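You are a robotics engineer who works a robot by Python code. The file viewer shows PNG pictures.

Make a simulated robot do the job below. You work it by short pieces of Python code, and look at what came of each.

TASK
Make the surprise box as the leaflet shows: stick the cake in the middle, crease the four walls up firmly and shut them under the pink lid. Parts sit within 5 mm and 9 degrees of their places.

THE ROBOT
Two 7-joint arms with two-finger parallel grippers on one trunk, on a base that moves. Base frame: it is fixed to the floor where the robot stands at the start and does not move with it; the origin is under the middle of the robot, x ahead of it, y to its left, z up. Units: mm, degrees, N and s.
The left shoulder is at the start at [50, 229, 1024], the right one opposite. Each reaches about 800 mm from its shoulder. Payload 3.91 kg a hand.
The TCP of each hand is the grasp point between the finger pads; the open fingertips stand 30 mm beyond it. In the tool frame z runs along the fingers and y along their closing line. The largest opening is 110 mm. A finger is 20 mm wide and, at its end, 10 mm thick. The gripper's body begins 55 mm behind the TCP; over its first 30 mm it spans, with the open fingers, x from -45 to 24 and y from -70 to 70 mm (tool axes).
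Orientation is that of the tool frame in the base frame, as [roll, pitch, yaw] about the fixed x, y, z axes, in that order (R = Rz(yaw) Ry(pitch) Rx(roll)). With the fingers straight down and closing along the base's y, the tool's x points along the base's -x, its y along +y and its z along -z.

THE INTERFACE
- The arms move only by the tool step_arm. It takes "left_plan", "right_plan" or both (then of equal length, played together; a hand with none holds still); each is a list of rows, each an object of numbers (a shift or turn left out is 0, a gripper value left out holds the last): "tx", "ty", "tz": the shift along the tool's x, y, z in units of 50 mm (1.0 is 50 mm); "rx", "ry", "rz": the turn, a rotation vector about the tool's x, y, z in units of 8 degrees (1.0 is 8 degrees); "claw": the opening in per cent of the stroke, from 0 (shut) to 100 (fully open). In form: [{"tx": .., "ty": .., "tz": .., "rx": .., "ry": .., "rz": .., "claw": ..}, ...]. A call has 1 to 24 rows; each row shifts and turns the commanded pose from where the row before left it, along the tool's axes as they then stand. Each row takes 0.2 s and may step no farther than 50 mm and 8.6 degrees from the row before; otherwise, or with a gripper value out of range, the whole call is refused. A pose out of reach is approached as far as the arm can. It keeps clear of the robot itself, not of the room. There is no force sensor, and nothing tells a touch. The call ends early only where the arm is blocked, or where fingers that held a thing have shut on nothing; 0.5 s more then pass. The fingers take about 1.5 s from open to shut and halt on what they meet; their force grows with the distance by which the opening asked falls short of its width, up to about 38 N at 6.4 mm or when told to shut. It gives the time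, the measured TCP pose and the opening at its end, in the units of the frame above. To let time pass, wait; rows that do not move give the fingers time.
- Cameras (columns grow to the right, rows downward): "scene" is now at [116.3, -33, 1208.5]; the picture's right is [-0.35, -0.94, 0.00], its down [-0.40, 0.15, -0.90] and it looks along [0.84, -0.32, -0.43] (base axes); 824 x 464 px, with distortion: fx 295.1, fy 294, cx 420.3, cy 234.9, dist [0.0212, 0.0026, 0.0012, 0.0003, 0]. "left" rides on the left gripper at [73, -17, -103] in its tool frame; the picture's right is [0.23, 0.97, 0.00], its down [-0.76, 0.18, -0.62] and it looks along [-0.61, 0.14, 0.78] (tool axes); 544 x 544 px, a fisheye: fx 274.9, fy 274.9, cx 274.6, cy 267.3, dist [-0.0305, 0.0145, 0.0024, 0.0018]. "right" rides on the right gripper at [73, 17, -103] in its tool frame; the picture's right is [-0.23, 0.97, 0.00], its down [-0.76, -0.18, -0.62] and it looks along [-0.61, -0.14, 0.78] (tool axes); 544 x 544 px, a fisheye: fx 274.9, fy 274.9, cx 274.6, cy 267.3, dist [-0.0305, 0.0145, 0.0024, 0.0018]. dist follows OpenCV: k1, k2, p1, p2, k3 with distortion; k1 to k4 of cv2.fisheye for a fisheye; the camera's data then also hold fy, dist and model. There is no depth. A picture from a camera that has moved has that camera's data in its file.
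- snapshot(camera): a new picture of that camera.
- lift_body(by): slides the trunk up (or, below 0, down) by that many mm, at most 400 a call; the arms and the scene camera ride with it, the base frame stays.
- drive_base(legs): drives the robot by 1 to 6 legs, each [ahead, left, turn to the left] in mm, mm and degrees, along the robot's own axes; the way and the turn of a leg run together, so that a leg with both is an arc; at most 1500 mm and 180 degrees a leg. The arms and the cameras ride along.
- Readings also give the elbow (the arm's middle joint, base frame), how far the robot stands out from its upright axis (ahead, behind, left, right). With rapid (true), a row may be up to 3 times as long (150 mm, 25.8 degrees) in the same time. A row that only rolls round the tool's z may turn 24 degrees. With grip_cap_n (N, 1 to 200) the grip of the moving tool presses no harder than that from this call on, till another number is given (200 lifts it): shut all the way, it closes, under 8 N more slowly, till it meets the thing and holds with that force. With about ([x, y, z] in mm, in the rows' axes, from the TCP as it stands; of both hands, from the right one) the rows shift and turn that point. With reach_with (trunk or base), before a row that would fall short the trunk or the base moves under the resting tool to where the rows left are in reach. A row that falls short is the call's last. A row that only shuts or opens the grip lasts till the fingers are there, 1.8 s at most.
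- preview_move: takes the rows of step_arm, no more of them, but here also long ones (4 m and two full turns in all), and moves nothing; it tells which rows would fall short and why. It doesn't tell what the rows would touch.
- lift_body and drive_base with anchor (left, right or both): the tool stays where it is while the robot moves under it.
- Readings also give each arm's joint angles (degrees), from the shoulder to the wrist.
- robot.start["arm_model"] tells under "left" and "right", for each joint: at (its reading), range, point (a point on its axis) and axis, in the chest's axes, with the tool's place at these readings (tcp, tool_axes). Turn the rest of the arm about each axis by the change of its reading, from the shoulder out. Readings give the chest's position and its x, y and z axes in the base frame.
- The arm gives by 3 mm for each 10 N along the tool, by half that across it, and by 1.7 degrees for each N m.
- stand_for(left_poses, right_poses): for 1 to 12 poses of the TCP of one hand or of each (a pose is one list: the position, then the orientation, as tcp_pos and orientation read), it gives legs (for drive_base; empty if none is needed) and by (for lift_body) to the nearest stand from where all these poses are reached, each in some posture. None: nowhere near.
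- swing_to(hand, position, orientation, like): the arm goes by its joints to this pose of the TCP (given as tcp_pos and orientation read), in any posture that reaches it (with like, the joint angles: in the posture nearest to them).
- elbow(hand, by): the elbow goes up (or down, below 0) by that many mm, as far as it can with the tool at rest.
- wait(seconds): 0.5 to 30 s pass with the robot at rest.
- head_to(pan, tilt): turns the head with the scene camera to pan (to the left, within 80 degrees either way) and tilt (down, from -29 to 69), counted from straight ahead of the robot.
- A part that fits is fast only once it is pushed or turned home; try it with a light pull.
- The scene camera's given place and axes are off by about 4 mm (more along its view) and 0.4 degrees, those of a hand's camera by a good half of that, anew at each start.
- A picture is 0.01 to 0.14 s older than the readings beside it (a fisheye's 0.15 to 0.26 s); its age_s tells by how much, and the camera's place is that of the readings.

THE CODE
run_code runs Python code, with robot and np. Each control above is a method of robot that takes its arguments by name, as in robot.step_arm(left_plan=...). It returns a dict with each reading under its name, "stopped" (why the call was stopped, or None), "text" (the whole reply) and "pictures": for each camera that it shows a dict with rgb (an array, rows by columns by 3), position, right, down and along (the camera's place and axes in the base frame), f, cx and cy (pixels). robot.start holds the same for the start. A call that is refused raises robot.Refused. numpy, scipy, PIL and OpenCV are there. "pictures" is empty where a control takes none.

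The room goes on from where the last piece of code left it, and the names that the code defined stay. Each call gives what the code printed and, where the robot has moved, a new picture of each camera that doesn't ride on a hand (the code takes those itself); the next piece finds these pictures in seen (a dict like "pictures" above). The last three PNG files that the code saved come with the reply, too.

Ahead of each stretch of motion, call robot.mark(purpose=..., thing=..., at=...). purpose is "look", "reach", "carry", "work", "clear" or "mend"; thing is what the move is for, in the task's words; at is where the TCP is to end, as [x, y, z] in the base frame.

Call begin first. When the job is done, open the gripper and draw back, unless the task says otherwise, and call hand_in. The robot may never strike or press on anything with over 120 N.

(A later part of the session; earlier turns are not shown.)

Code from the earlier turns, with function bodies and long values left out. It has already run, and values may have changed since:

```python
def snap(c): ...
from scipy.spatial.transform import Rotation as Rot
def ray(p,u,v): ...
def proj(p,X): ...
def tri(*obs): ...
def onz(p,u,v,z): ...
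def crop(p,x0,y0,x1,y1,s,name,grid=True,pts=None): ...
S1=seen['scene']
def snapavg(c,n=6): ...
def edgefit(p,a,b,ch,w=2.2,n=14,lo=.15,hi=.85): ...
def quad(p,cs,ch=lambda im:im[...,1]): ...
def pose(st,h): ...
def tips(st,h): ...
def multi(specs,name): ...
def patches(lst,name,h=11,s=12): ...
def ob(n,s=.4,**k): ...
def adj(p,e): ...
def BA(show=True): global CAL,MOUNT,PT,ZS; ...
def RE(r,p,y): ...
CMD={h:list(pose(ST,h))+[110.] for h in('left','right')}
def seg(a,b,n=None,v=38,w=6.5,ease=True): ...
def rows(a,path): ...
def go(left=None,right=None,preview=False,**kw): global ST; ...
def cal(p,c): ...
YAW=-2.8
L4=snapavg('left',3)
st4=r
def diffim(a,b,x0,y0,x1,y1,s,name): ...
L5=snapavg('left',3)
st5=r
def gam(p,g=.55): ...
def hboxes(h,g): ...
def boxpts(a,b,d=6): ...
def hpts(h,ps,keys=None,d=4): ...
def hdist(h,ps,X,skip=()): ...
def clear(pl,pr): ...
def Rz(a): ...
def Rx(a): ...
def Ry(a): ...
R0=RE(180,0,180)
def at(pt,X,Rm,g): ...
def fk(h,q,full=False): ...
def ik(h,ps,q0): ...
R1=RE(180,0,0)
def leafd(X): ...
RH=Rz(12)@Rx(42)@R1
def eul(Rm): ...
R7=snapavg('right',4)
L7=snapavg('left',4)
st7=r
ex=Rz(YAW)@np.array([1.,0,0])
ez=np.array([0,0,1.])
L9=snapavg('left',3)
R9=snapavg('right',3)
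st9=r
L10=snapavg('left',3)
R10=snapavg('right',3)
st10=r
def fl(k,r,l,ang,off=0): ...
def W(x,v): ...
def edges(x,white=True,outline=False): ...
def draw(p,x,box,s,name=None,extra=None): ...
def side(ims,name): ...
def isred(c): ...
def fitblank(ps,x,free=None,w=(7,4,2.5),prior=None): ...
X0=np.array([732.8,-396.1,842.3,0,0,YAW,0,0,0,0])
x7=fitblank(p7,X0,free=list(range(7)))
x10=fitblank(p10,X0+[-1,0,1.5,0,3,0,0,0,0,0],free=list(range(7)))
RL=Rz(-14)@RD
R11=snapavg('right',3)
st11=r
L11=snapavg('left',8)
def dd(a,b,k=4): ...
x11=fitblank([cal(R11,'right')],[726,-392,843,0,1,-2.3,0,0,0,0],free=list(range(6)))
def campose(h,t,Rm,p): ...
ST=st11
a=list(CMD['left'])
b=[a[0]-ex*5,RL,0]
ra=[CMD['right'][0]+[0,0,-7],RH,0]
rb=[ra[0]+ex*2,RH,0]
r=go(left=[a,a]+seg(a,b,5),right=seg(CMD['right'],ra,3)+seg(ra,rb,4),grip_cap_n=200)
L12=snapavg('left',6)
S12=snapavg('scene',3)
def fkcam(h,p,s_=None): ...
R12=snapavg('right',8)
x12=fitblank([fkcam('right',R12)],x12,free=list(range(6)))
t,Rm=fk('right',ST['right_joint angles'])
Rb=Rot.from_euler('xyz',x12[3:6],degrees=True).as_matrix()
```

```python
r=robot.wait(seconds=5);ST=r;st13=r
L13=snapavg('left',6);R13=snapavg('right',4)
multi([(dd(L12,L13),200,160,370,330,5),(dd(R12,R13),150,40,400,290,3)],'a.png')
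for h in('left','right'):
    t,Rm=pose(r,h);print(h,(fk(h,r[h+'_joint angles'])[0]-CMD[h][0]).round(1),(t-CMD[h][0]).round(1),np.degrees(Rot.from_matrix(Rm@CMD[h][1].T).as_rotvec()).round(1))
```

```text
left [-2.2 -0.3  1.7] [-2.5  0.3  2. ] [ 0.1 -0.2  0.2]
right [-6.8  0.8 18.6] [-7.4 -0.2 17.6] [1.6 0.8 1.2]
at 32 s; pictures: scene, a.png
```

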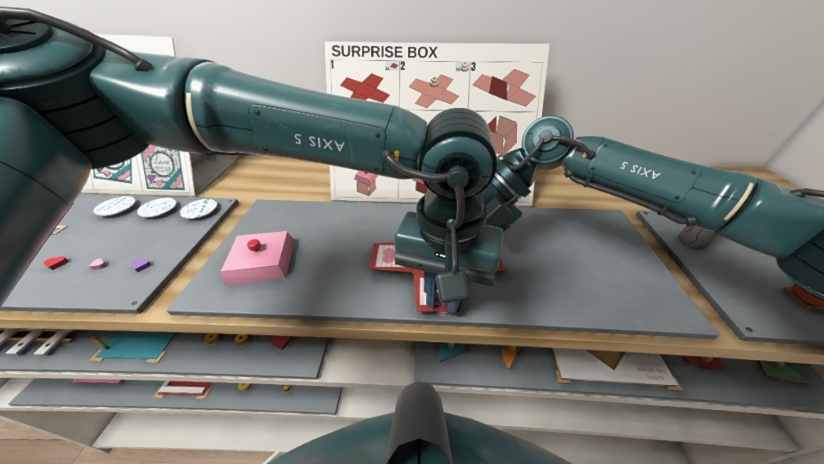

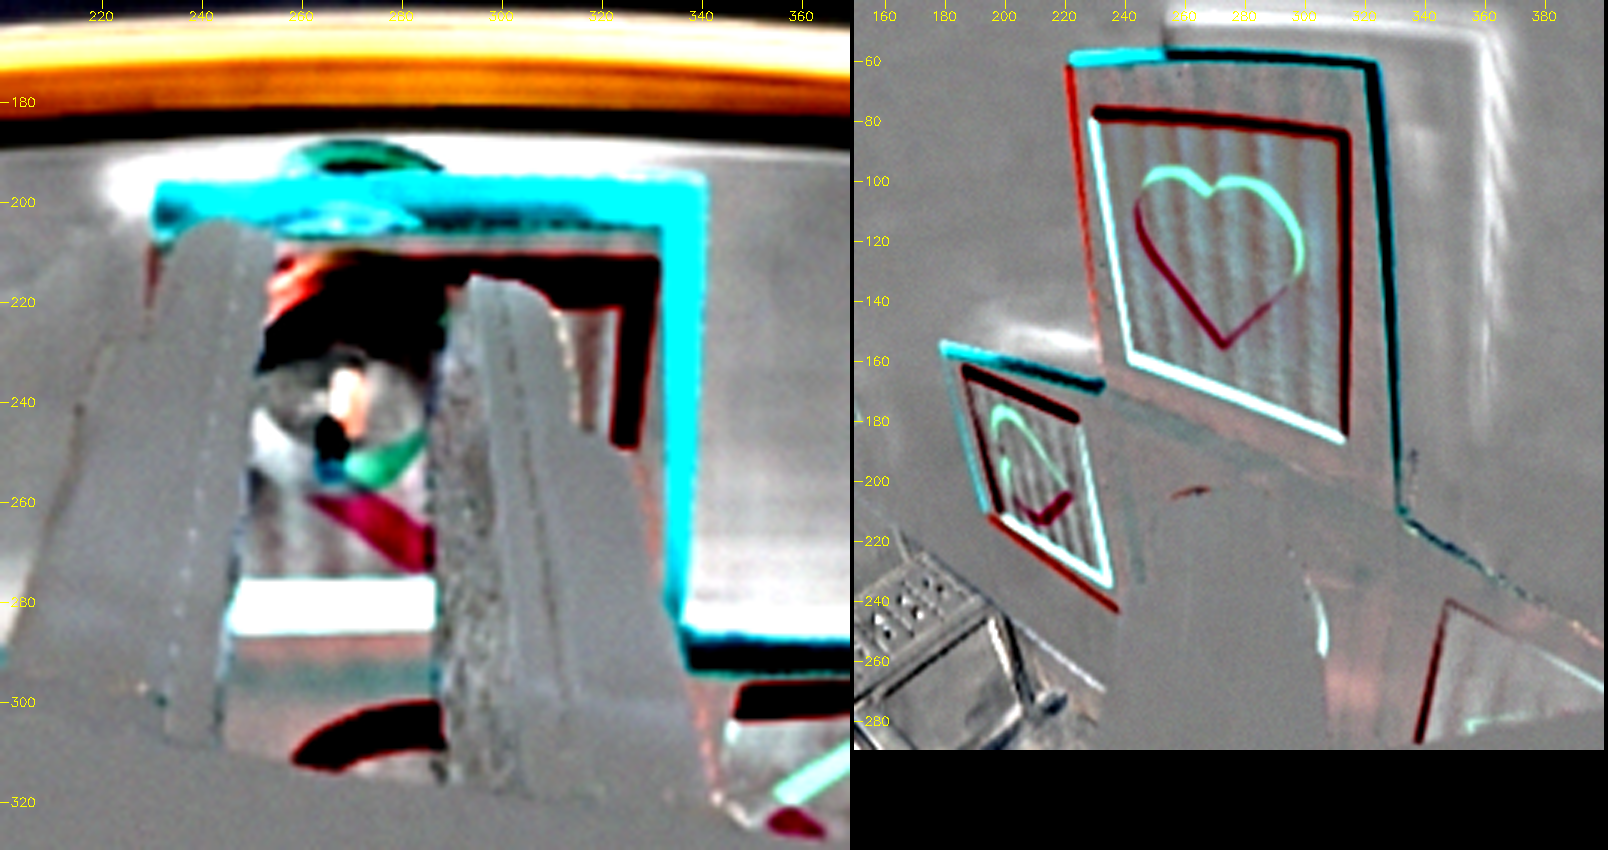

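```python
print(r['left_finger_gap'])
multi([(L12,215,170,355,310,6),(L13,215,170,355,310,6)],'a.png')
S13=snapavg('scene',6)
multi([(S12,400,270,480,330,10),(S13,400,270,480,330,10)],'b.png')
```

```text
18.8
at 32 s; pictures: a.png, b.png
```

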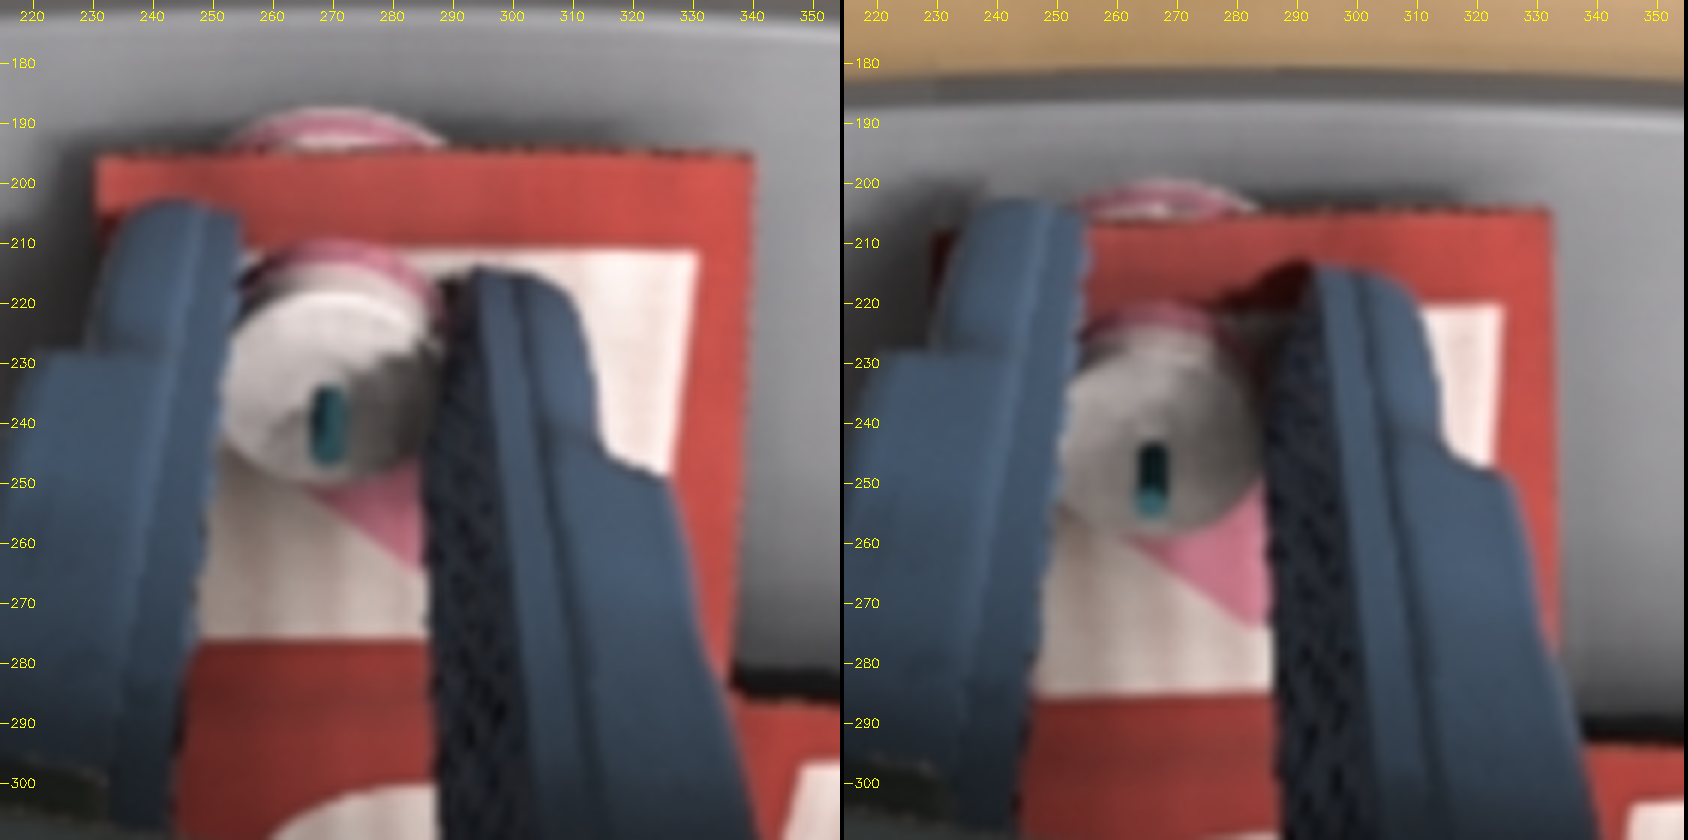

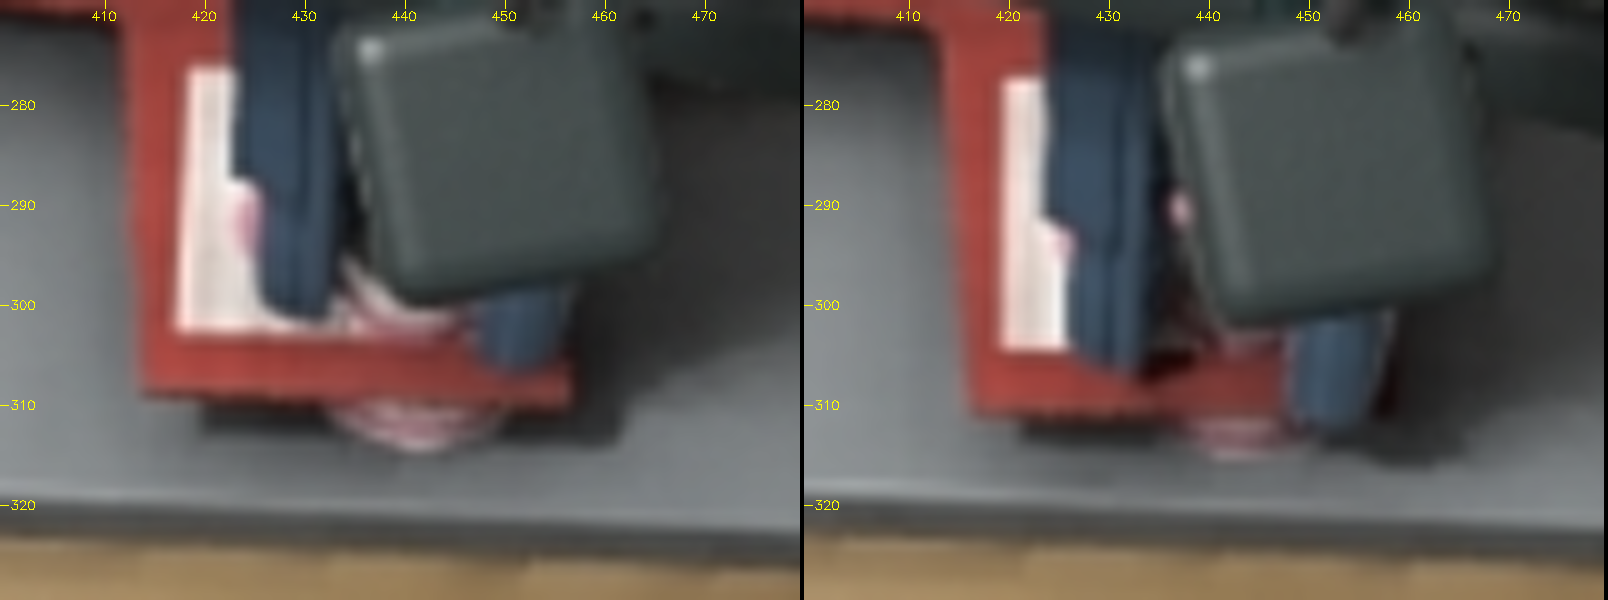

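```python
x13=fitblank([fkcam('left',L13)],[721,-394.5,842,0,0,-1,0,0,0,0],free=[0,1,2,5,6])
print(fitblank([cal(S13,'scene')],[721,-394.5,842.5,0,0,-1,0,0,0,0],free=[0,1,5]))
ra=[CMD['right'][0]+[-6,0,20],RH,0];rb=[ra[0]+[0,-25,25],RH,0];rc=[ra[0]+[-35,-160,45],Rz(5)@Rx(45)@R1,0]
pr=seg(CMD['right'],ra,2,ease=False)+seg(ra,rb,1)+seg(rb,rc,4)
RS=Rz(YAW)@Ry(-5)@R0
print(RS[:,2])
la=[CMD['left'][0]+[0,0,2],RL,80]
lb=at((0,0,30),(655,-392.7,852),RS,80)
pl_=[[CMD['left'][0],RL,80],la,la]+seg(la,lb,4)
print([clear(a,b) for a,b in zip(pl_,pr)])
robot.mark(purpose='mend',thing='cake, caught in the near wall',at=lb[0].tolist())
r=go(left=pl_,right=pr)
L14=snapavg('left',6);R14=snapavg('right',4);S14=snapavg('scene',4);st14=r
x14=fitblank([fkcam('left',L14)],x13,free=[0,1,2,5,6])
fitblank([fkcam('right',R14)],x14,free=[0,1,2,3,4,5,6])
draw(fkcam('left',L14),x14,(110,110,440,340),4,'a.png');draw(fkcam('right',R14),x14,(120,40,420,300),4,'b.png')
```

```text
fit [ 721.9 -395.3  842.4    0.     0.    -0.9    0.9    0.     0.     0. ] n [9, 0, 0, 15] rms 0.1
fit [ 721.3 -395.3  842.5    0.     0.    -0.9    0.     0.     0.     0. ] n [9, 0, 0, 13] rms 0.09
[ 721.31575979 -395.3438568   842.5           0.            0.           -0.89485183    0.            0.            0.            0.        ]
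[ 0.08705169 -0.00425754 -0.9961947 ]
[(33.7, 'body', 'L'), (30.8, 'body', 'L'), (38.0, 'body', 'L'), (34.1, 'body', 'L'), (57.1, 'body', 'L'), (83.0, 'body', 'L'), (106.5, 'body', 'L')]
left at [ 651.1 -392.3  882. ] err [-1.3  0.3  0.1] [ 0.2 -0.2 -0.2] gap 79.5 q [108.6, 11.7, -99.4, 107.2, -79.2, 79.9, -89.2]
right at [ 710.8 -578.1  918.9] err [-1.  -0.8  0.6] [ 0.1 -0.1  0. ] gap 0.1 q [81.5, 66.3, -74.3, 103.7, -52.8, 74.8, 29.1]
t 33.4 chest [285.5, -367.9, 1025.0] []
fit [ 724.1 -396.5  843.1    0.     0.    -1.7    0.6    0.     0.     0. ] n [26, 7, 0, 8] rms 0.16
fit [ 724.2 -395.   843.5   -0.1   -0.6   -1.5    1.5    0.     0.     0. ] n [12, 28, 26, 28] rms 0.14
at 33 s; pictures: scene, a.png, b.png
```

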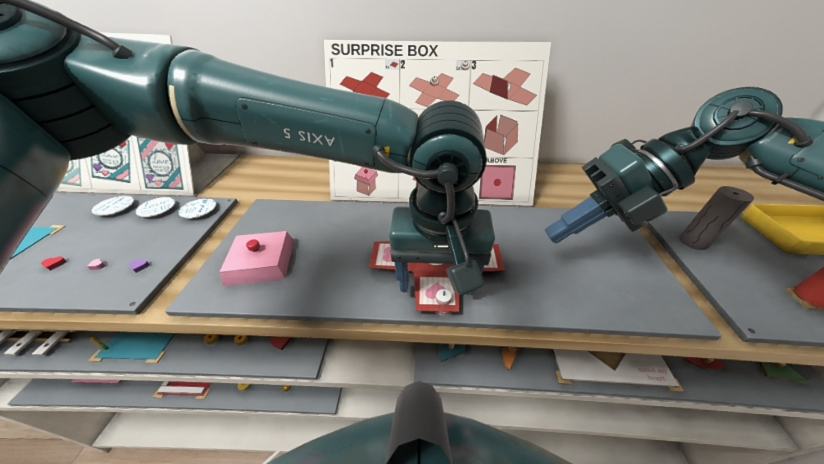

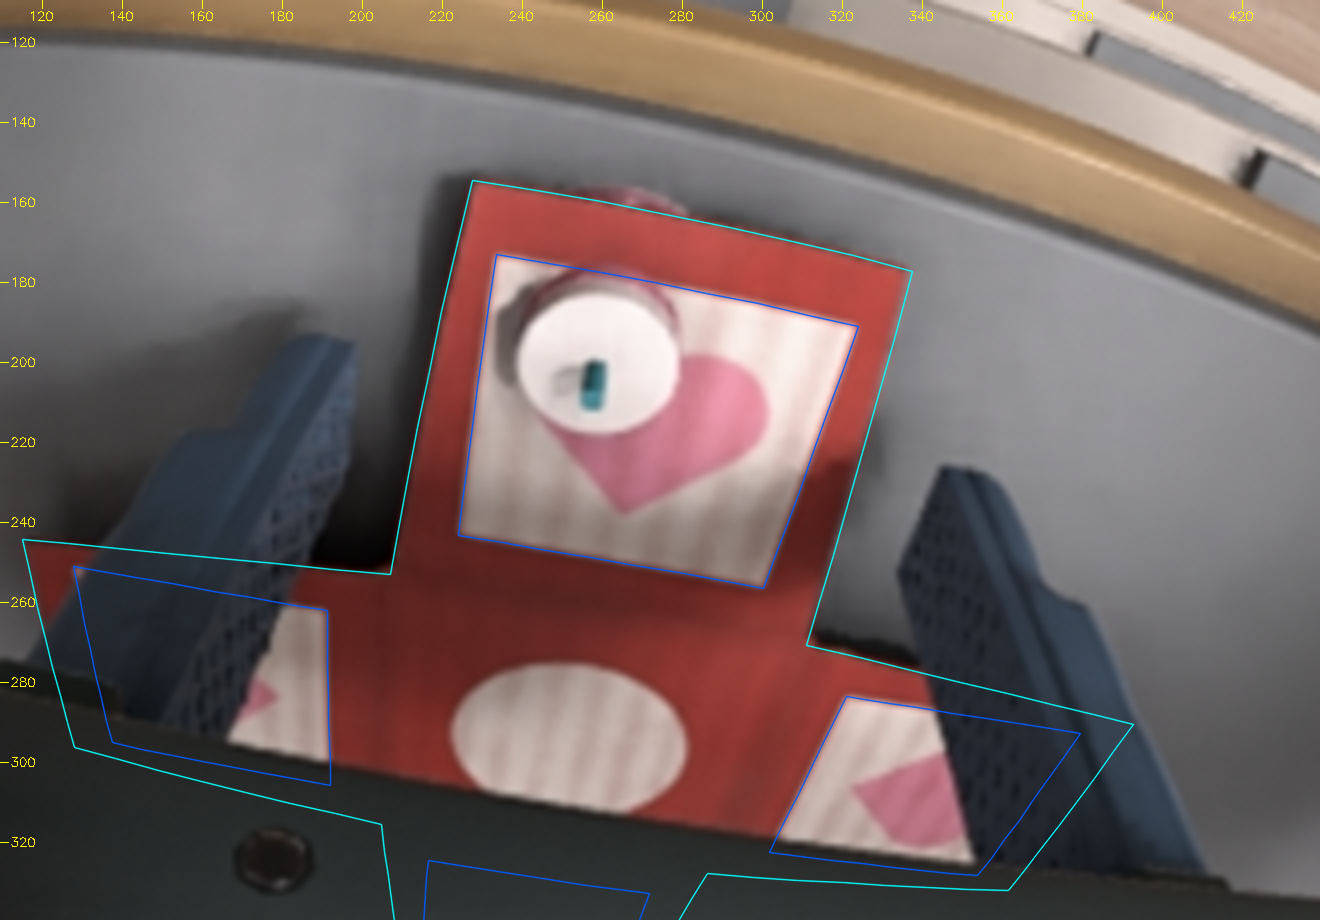

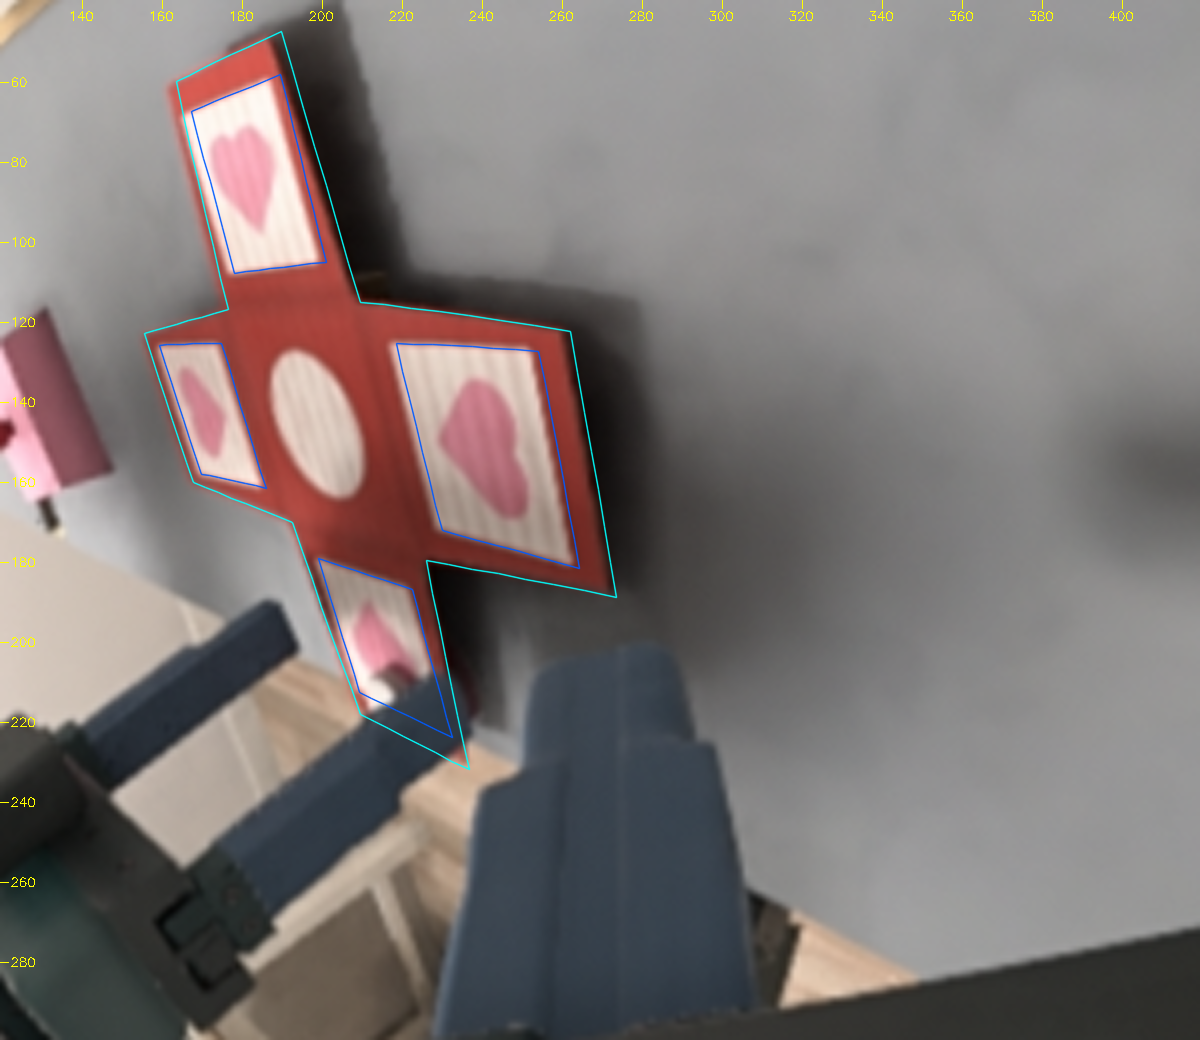

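```python
def cakepos(p,x,guess):
    # centre of the white top in the blank's frame, from the pink/white rim and the candle foot
    X=onz(p,*guess,x[2]+9.3+50*np.radians(x[6]+x[4])+35*np.radians(x[4]));return (Rot.from_euler('xyz',x[3:6],degrees=True).as_matrix().T@(X-x[:3])).round(1)
print('cake in blank',cakepos(fkcam('left',L14),x14,(259.0,200.5)))
x3=fitblank([CAL['L3']],X0,free=[0,1,2,5]);print(cakepos(CAL['L3'],x3,(272.5,200.9)))
print('block corner',Rz(-YAW)@(onz(fkcam('right',R14),216,107.5,830)-X0[:3]))
C0=np.array([732.8,-396.1,0])
def sp(u,z=833.5,g=80): return at((0,0,30),C0+ex*u+ez*z,RS,g)
path=seg(CMD['left'],sp(-68),2)+seg(sp(-68),sp(-16),5)+seg(sp(-16),sp(-3),5)
robot.mark(purpose='mend',thing='cake, stripped off the near wall against the block',at=sp(-3)[0].tolist())
go(left=path,preview=True)
r=go(left=path)
def status():
    for h in('left','right'):
        t,Rm=pose(ST,h);print(h,'fk',(fk(h,ST[h+'_joint angles'])[0]-CMD[h][0]).round(1),'rd',(t-CMD[h][0]).round(1),np.degrees(Rot.from_matrix(Rm@CMD[h][1].T).as_rotvec()).round(1))
    print(ST['robot x, y, heading'],ST['chest position'],ST['chest axes'][2])
status()
L15=snapavg('left',6);R15=snapavg('right',4);st15=r
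x15=x14.copy();x15[:2]=(pose(r,'left')[0]+ex*46.5)[:2];x15[5]=YAW
x15=fitblank([fkcam('left',L15)],x15,free=[0,1,2,5,6])
draw(fkcam('left',L15),x15,(110,70,440,330),4,'a.png');draw(fkcam('right',R15),x15,(120,10,420,270),4,'b.png')
```

```text
cake in blank [-85.7  -8.7   9.8]
fit [ 732.9 -395.9  843.     0.     0.    -2.9    0.     0.     0.     0. ] n [27, 9, 0, 8] rms 0.2
[-84.6  -8.9   9.3]
block corner [ 30.62574733 -28.43789023 -12.3       ]
every row is in reach
left at [ 724.4 -397.   865.2] err [-2.8 -1.2  1.8] [ 0.3  0.2 -0.6] gap 79.4 q [104.7, 9.2, -102.1, 91.1, -80.2, 79.5, -103.1]
t 36.1 chest [284.9, -365.9, 1026.1] []
left fk [-1.5  0.   2.7] rd [-2.8 -1.2  1.8] [ 0.3  0.2 -0.6]
right fk [1.1 1.2 1.4] rd [-1.2 -0.3  0.3] [ 0.1 -0.2 -0.1]
[284.6, -364.7, -0.4] [284.9, -365.9, 1026.1] [-0.0007, 0.0001, 1.0]
fit [ 770.7 -399.1  844.1    0.     0.    -3.4    2.5    0.     0.     0. ] n [25, 14, 0, 9] rms 0.31
at 36 s; pictures: scene, a.png, b.png
```

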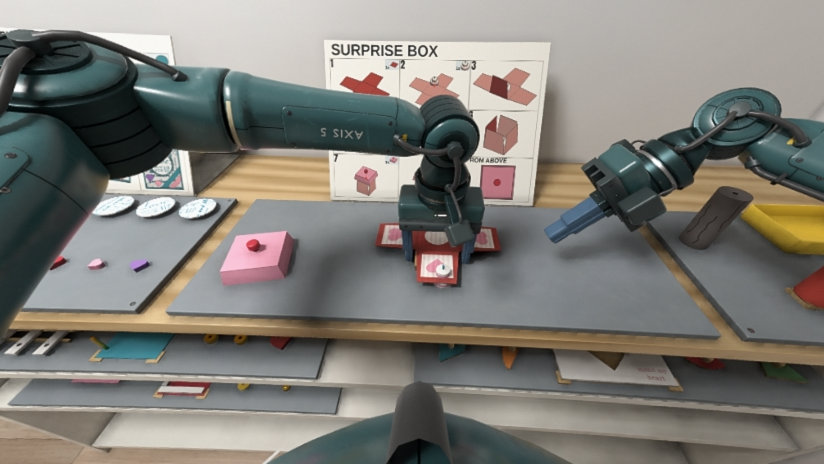

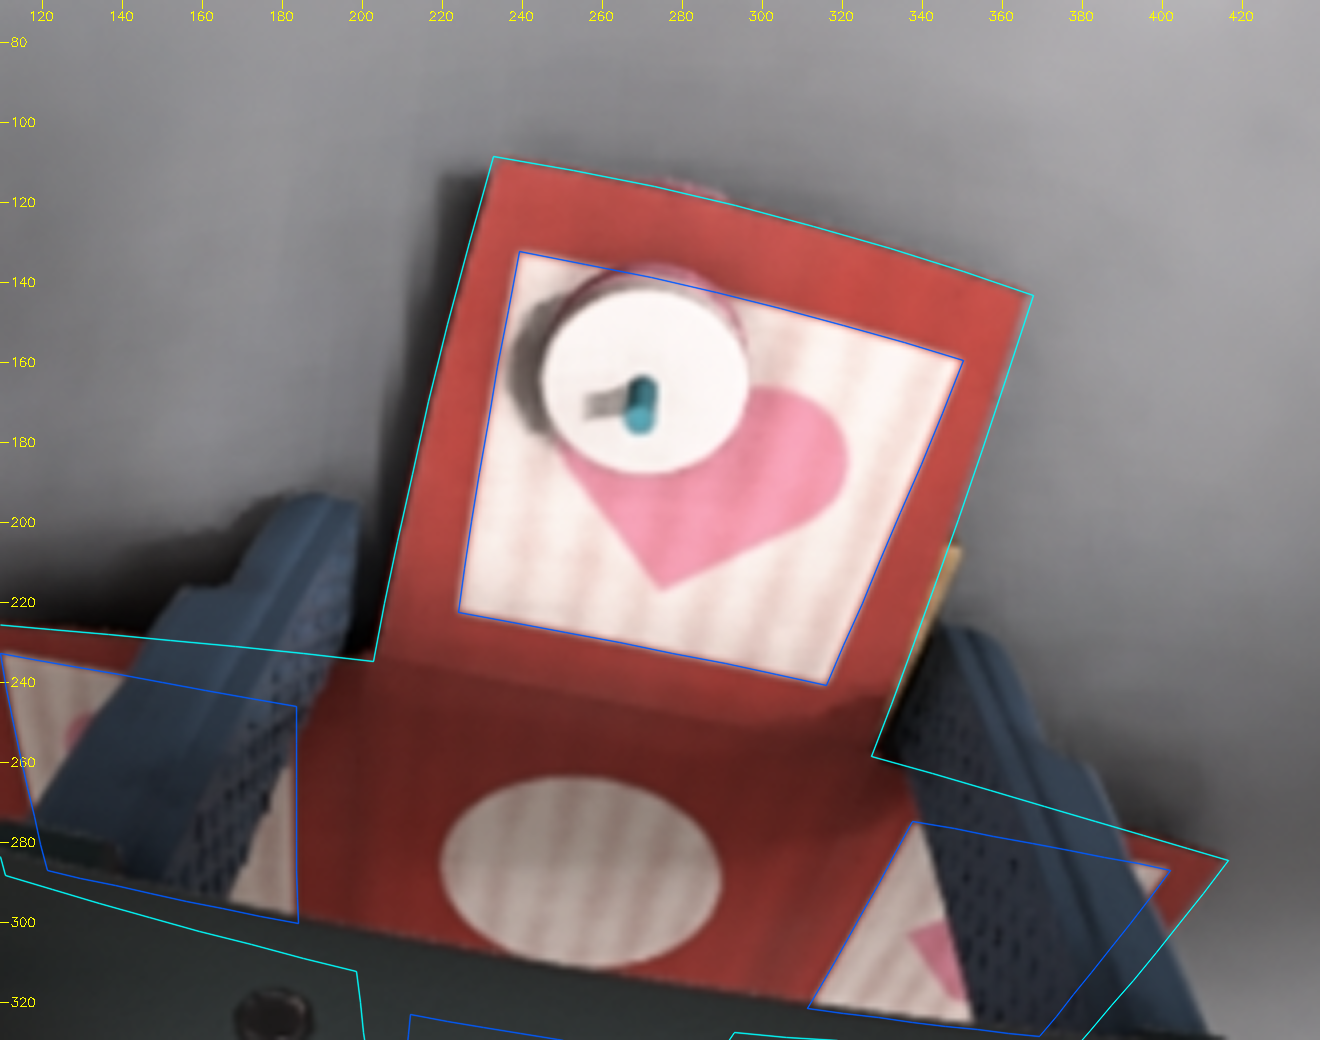

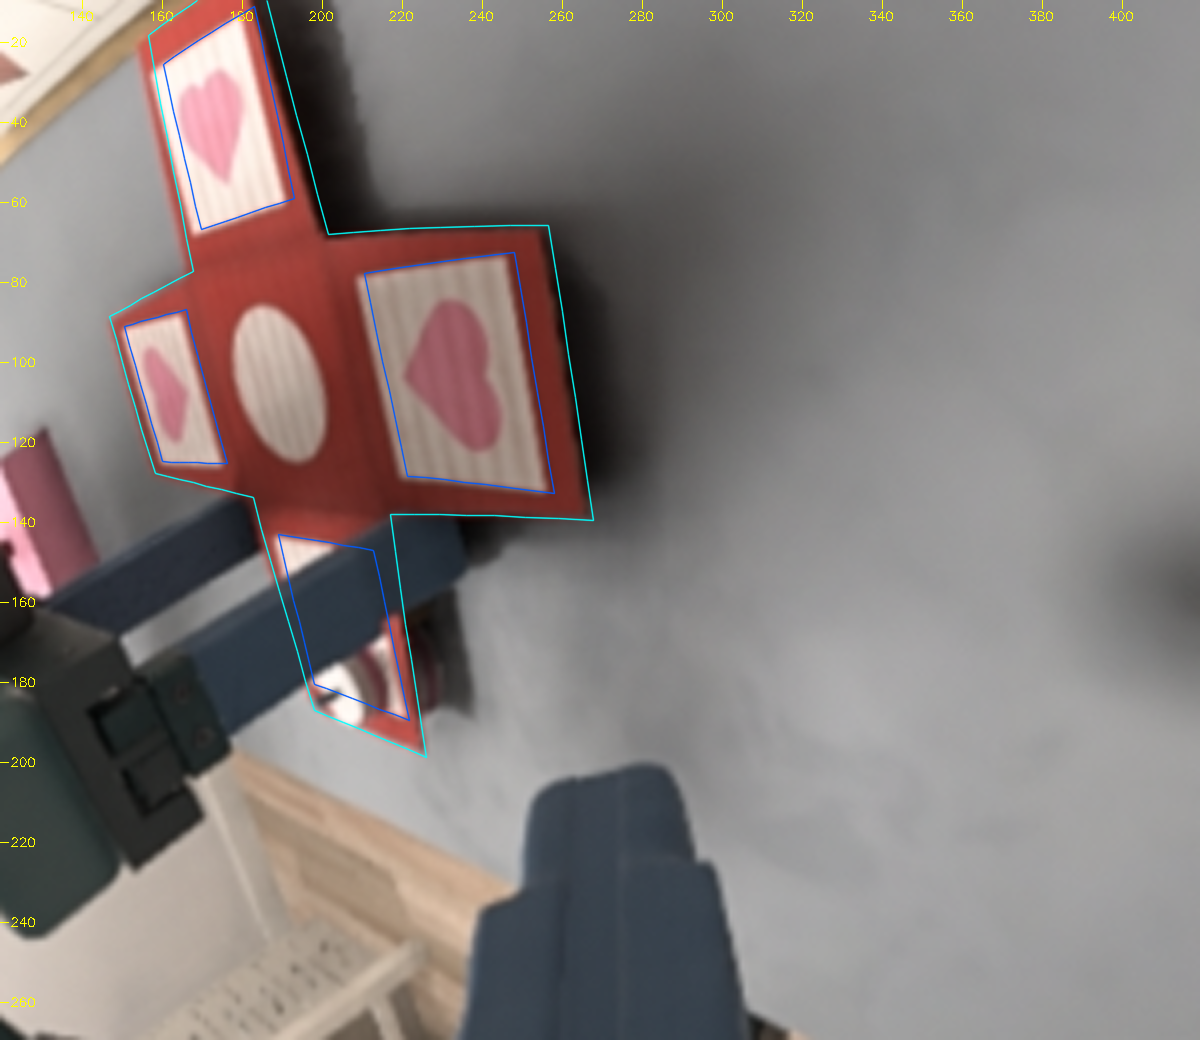

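```python
def topfit(p,x,g):
    # fit the cake top's rim where it borders the pink heart / shadow; returns the candle top instead (robust)
    im=p['rgb'].astype(float);u,v=map(int,g);w=im[v-30:v+30,u-25:u+25];m=np.clip(w[...,2]-w[...,0]-25,0,None)
    yy,xx=np.mgrid[v-30:v+30,u-25:u+25];return (m*xx).sum()/m.sum(),(m*yy).sum()/m.sum()
def look(xp,g):
    global Lc,Rc
    Lc=snapavg('left',5);q=fkcam('left',Lc);x=xp.copy();x[:3]+=fk('left',ST['left_joint angles'])[0]-look.t;look.t=fk('left',ST['left_joint angles'])[0]
    x=fitblank([q],x,free=[0,1,2,3,4,5,6],w=(9,4,2.5));g=topfit(Lc,x,g)
    Rb=Rot.from_euler('xyz',x[3:6],degrees=True).as_matrix()@Ry(x[6]);h=W(x,[-35,0,0]);o,d=ray(q,*g);o=Rb.T@(o-h);d=Rb.T@d
    print('candle px',np.round(g,1),'in flap',(o+d*(14-o[2])/d[2]+[-35,0,0]).round(2));return x,g
look.t=fk('left',ST['left_joint angles'])[0]
xb,g=look(x15,(270,171))
r=go(left=seg(CMD['left'],sp(5),6,ease=False));status()
xb,g=look(xb,g);L16=Lc
side([draw(fkcam('left',Lc),xb,(170,80,400,320),4)],'a.png')
```

```text
fit [ 770.8 -399.2  844.6    0.3   -1.2   -3.4    3.7    0.     0.     0. ] n [25, 14, 0, 9] rms 0.22
candle px [269.9 172.4] in flap [-85.07  -8.67  14.  ]
left at [ 728.8 -397.7  863.8] err [-6.4 -1.5  0.4] [ 0.2  0.7 -0.7] gap 79.4 q [104.3, 8.9, -102.0, 89.7, -79.8, 79.7, -104.4]
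t 37.6 chest [284.5, -365.9, 1026.1] []
left fk [-5.8 -0.5  2.3] rd [-6.4 -1.5  0.4] [ 0.2  0.7 -0.7]
right fk [0.7 1.3 1.6] rd [ 0.7 -0.6 -0. ] [ 0.1 -0.2 -0.1]
[284.7, -364.8, -0.4] [284.5, -365.9, 1026.1] [-0.0014, 0.0, 1.0]
fit [ 774.2 -400.2  844.1    0.2   -1.2   -3.6    4.6    0.     0.     0. ] n [25, 14, 0, 9] rms 0.24
candle px [270.7 169.1] in flap [-86.7   -8.72  14.  ]
at 38 s; pictures: scene, a.png
```

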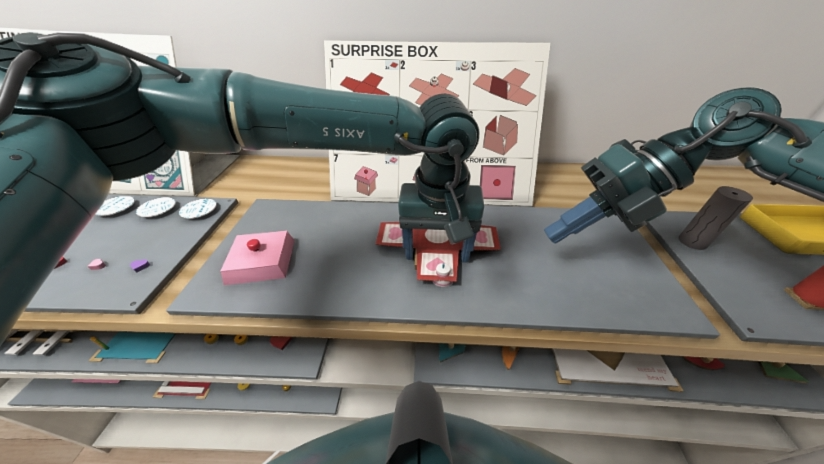

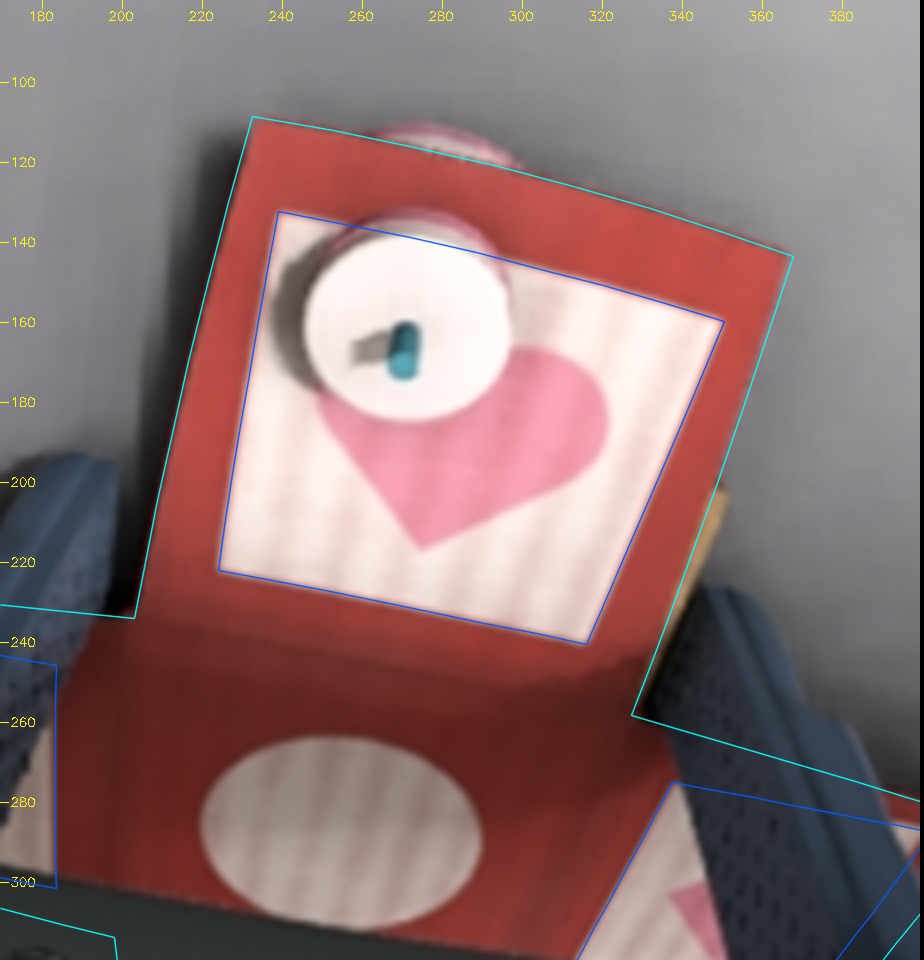

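```python
robot.mark(purpose='mend',thing='cake, stripped off the near wall against the block',at=sp(21)[0].tolist())
r=go(left=seg(CMD['left'],sp(21),10,ease=False));status()
xb,g=look(xb,(g[0]+6,g[1]-25));L17=Lc;R17=snapavg('right',4)
side([draw(fkcam('left',Lc),xb,(170,50,400,320),4)],'a.png')
xr=fitblank([fkcam('right',R17)],xb+[0,2,0,0,0,0,0,0,0,0],free=[0,1,2,3,4,5,7,8,9])
print('leaflet gap',leafd(W(xr,[fl('far',104.3,29,xr[8]),fl('far',104.3,-29,xr[8])])))
draw(fkcam('right',R17),xr,(90,0,330,240),4,'b.png')
```

```text
left at [ 744.6 -397.8  865.2] err [-6.6 -0.8  1.8] [ 0.2  0.7 -0.7] gap 79.4 q [103.6, 8.0, -101.9, 85.7, -79.7, 80.2, -107.5]
t 39.9 chest [284.7, -365.9, 1026.1] []
left fk [-5.9 -0.7  2.3] rd [-6.6 -0.8  1.8] [ 0.2  0.7 -0.7]
right fk [0.9 1.3 1.5] rd [ 0.9 -0.6 -0. ] [ 0.1 -0.2 -0.1]
[284.7, -364.8, -0.4] [284.7, -365.9, 1026.1] [-0.0011, 0.0, 1.0]
fit [ 790.  -401.4  844.     0.4   -0.8   -3.7    5.3    0.     0.     0. ] n [23, 14, 0, 8] rms 0.28
candle px [272.3 161.4] in flap [-90.73  -8.82  14.  ]
fit [ 788.7 -397.4  844.4    0.3   -0.9   -3.5    5.3   -0.7   -0.4   -1.4] n [8, 28, 21, 27] rms 0.18
leaflet gap 13.0
at 40 s; pictures: scene, a.png, b.png
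```

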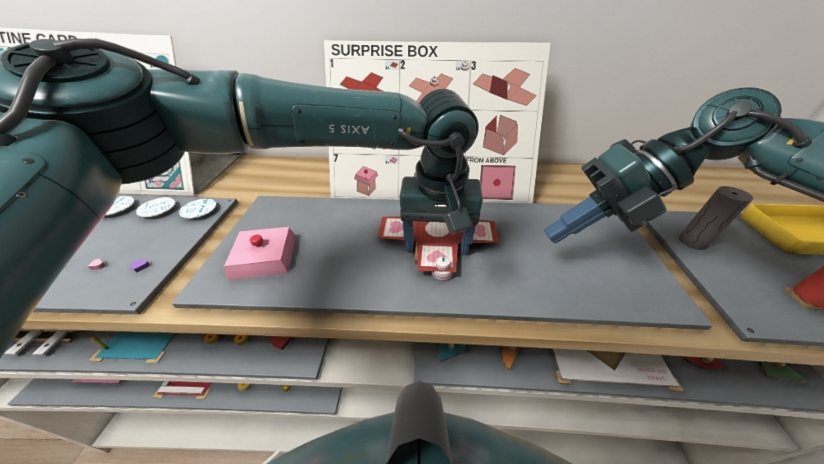

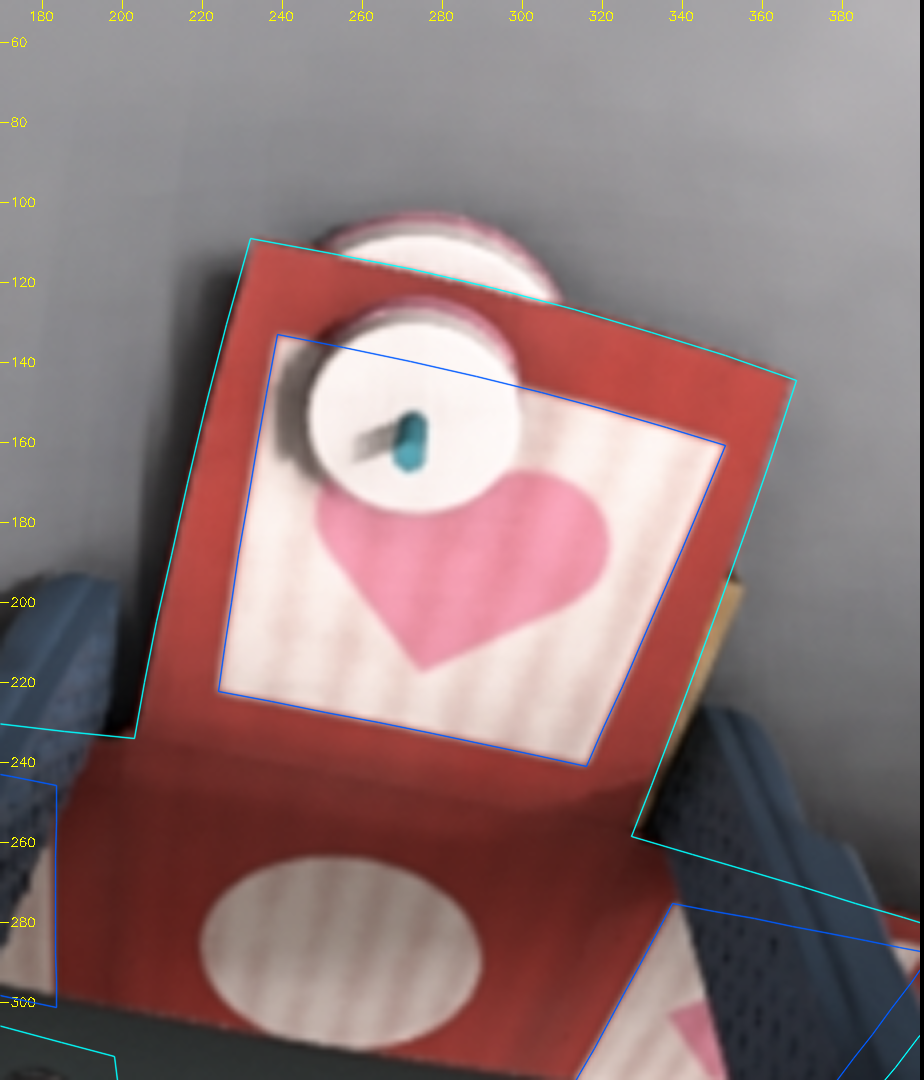

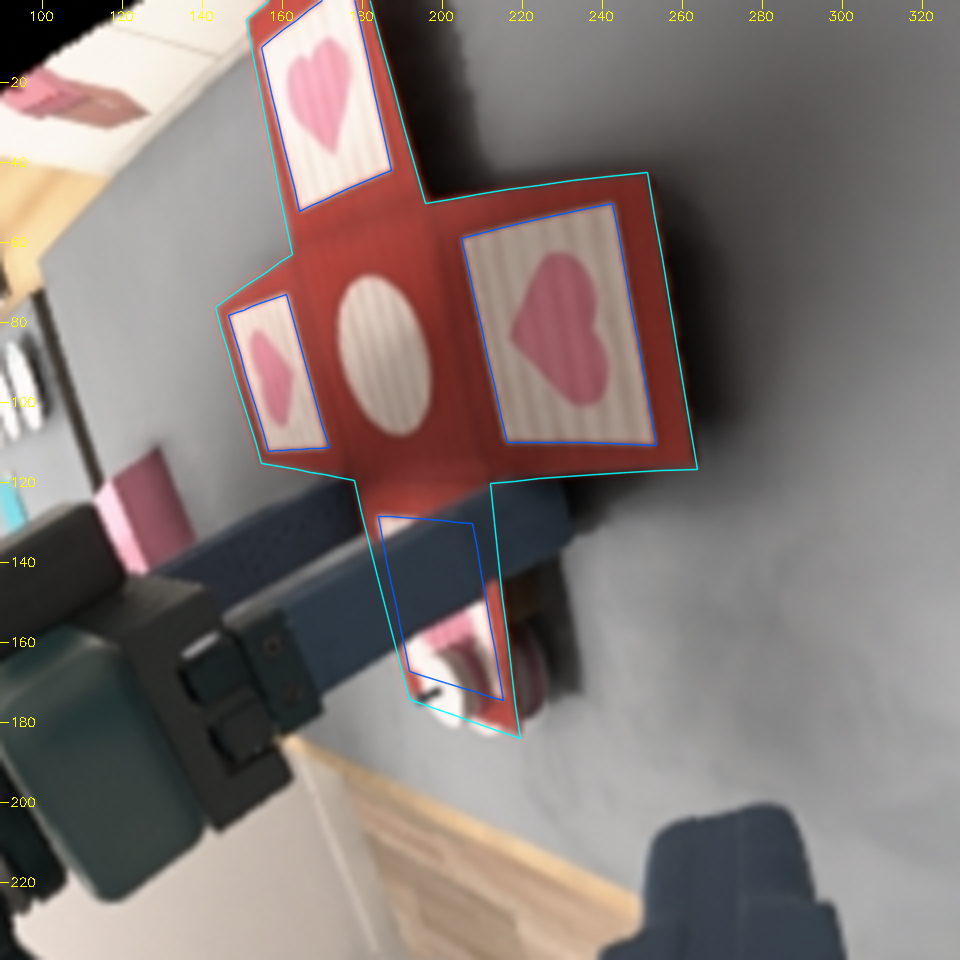

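```python
S17=snapavg('scene',4)
mp=at((0,10,30),(706,-556,829),CMD['right'][1],0)
pr=seg(CMD['right'],[mp[0]+[0,0,6],mp[1],0],3);pr+=seg(pr[-1],[mp[0]+[0,0,-8],mp[1],0],3)
print(hpts('right',mp,['body','slide','cam'])[:,2].min(),clear(sp(50),mp))
robot.mark(purpose='mend',thing='mat, held still while the cake is stripped off',at=mp[0].tolist())
pl_=[CMD['left']]*6+seg(CMD['left'],sp(31,839),10,ease=False)
pr+=seg(pr[-1],[pr[-1][0]-ex*2,mp[1],0],3)
r=go(left=pl_,right=pr);status()
xb,g=look(xb,(g[0]+4,g[1]-15));L18=Lc;R18=snapavg('right',4);S18=snapavg('scene',4);st18=r
side([draw(fkcam('left',Lc),xb,(170,50,400,320),4)],'a.png')
xr=fitblank([fkcam('right',R18)],xb+[-1,3,0,0,0,0,0,0,0,0],free=[0,1,2,3,4,5],w=(12,7,4,2.5))
print('leaflet gap',leafd(W(xr,[fl('far',104.3,29,xr[8]),fl('far',104.3,-29,xr[8])])))
draw(fkcam('right',R18),xr,(60,0,330,240),4,'b.png')
diffim(S17,S18,140,20,760,360,2,'c.png')
```

```text
856.5771644662753 (104.3, 'fin-', 'L')
left at [ 753.  -398.6  870.2] err [-8.2 -1.1  1.3] [ 0.3  0.9 -0.7] gap 79.4 q [103.6, 7.3, -101.5, 82.9, -79.2, 81.2, -109.5]
right at [ 705.7 -570.7  859.5] err [ 0.5 -0.7 10.2] [ 0.8 -0.5 -0.1] gap 0.1 q [73.9, 66.9, -76.4, 105.5, -55.7, 67.2, 24.1]
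t 43.4 chest [282.7, -367.7, 1024.4] []
left fk [-8.2 -2.6  0.8] rd [-8.2 -1.1  1.3] [ 0.3  0.9 -0.7]
right fk [ 0.4 -1.7  9.8] rd [ 0.5 -0.7 10.2] [ 0.8 -0.5 -0.1]
[284.7, -364.7, -0.4] [282.7, -367.7, 1024.4] [-0.002, 0.0005, 1.0]
fit [ 797.6 -403.6  849.9    0.7   -4.4   -3.7    5.7    0.     0.     0. ] n [24, 13, 0, 7] rms 0.3
candle px [276.8 137.6] in flap [-98.65  -9.17  14.  ]
fit [ 797.1 -400.2  848.6    0.7   -4.5   -3.7    5.7    0.     0.     0. ] n [11, 28, 11, 20] rms 0.65
leaflet gap 11.8
at 43 s; pictures: scene, a.png, b.png, c.png
```

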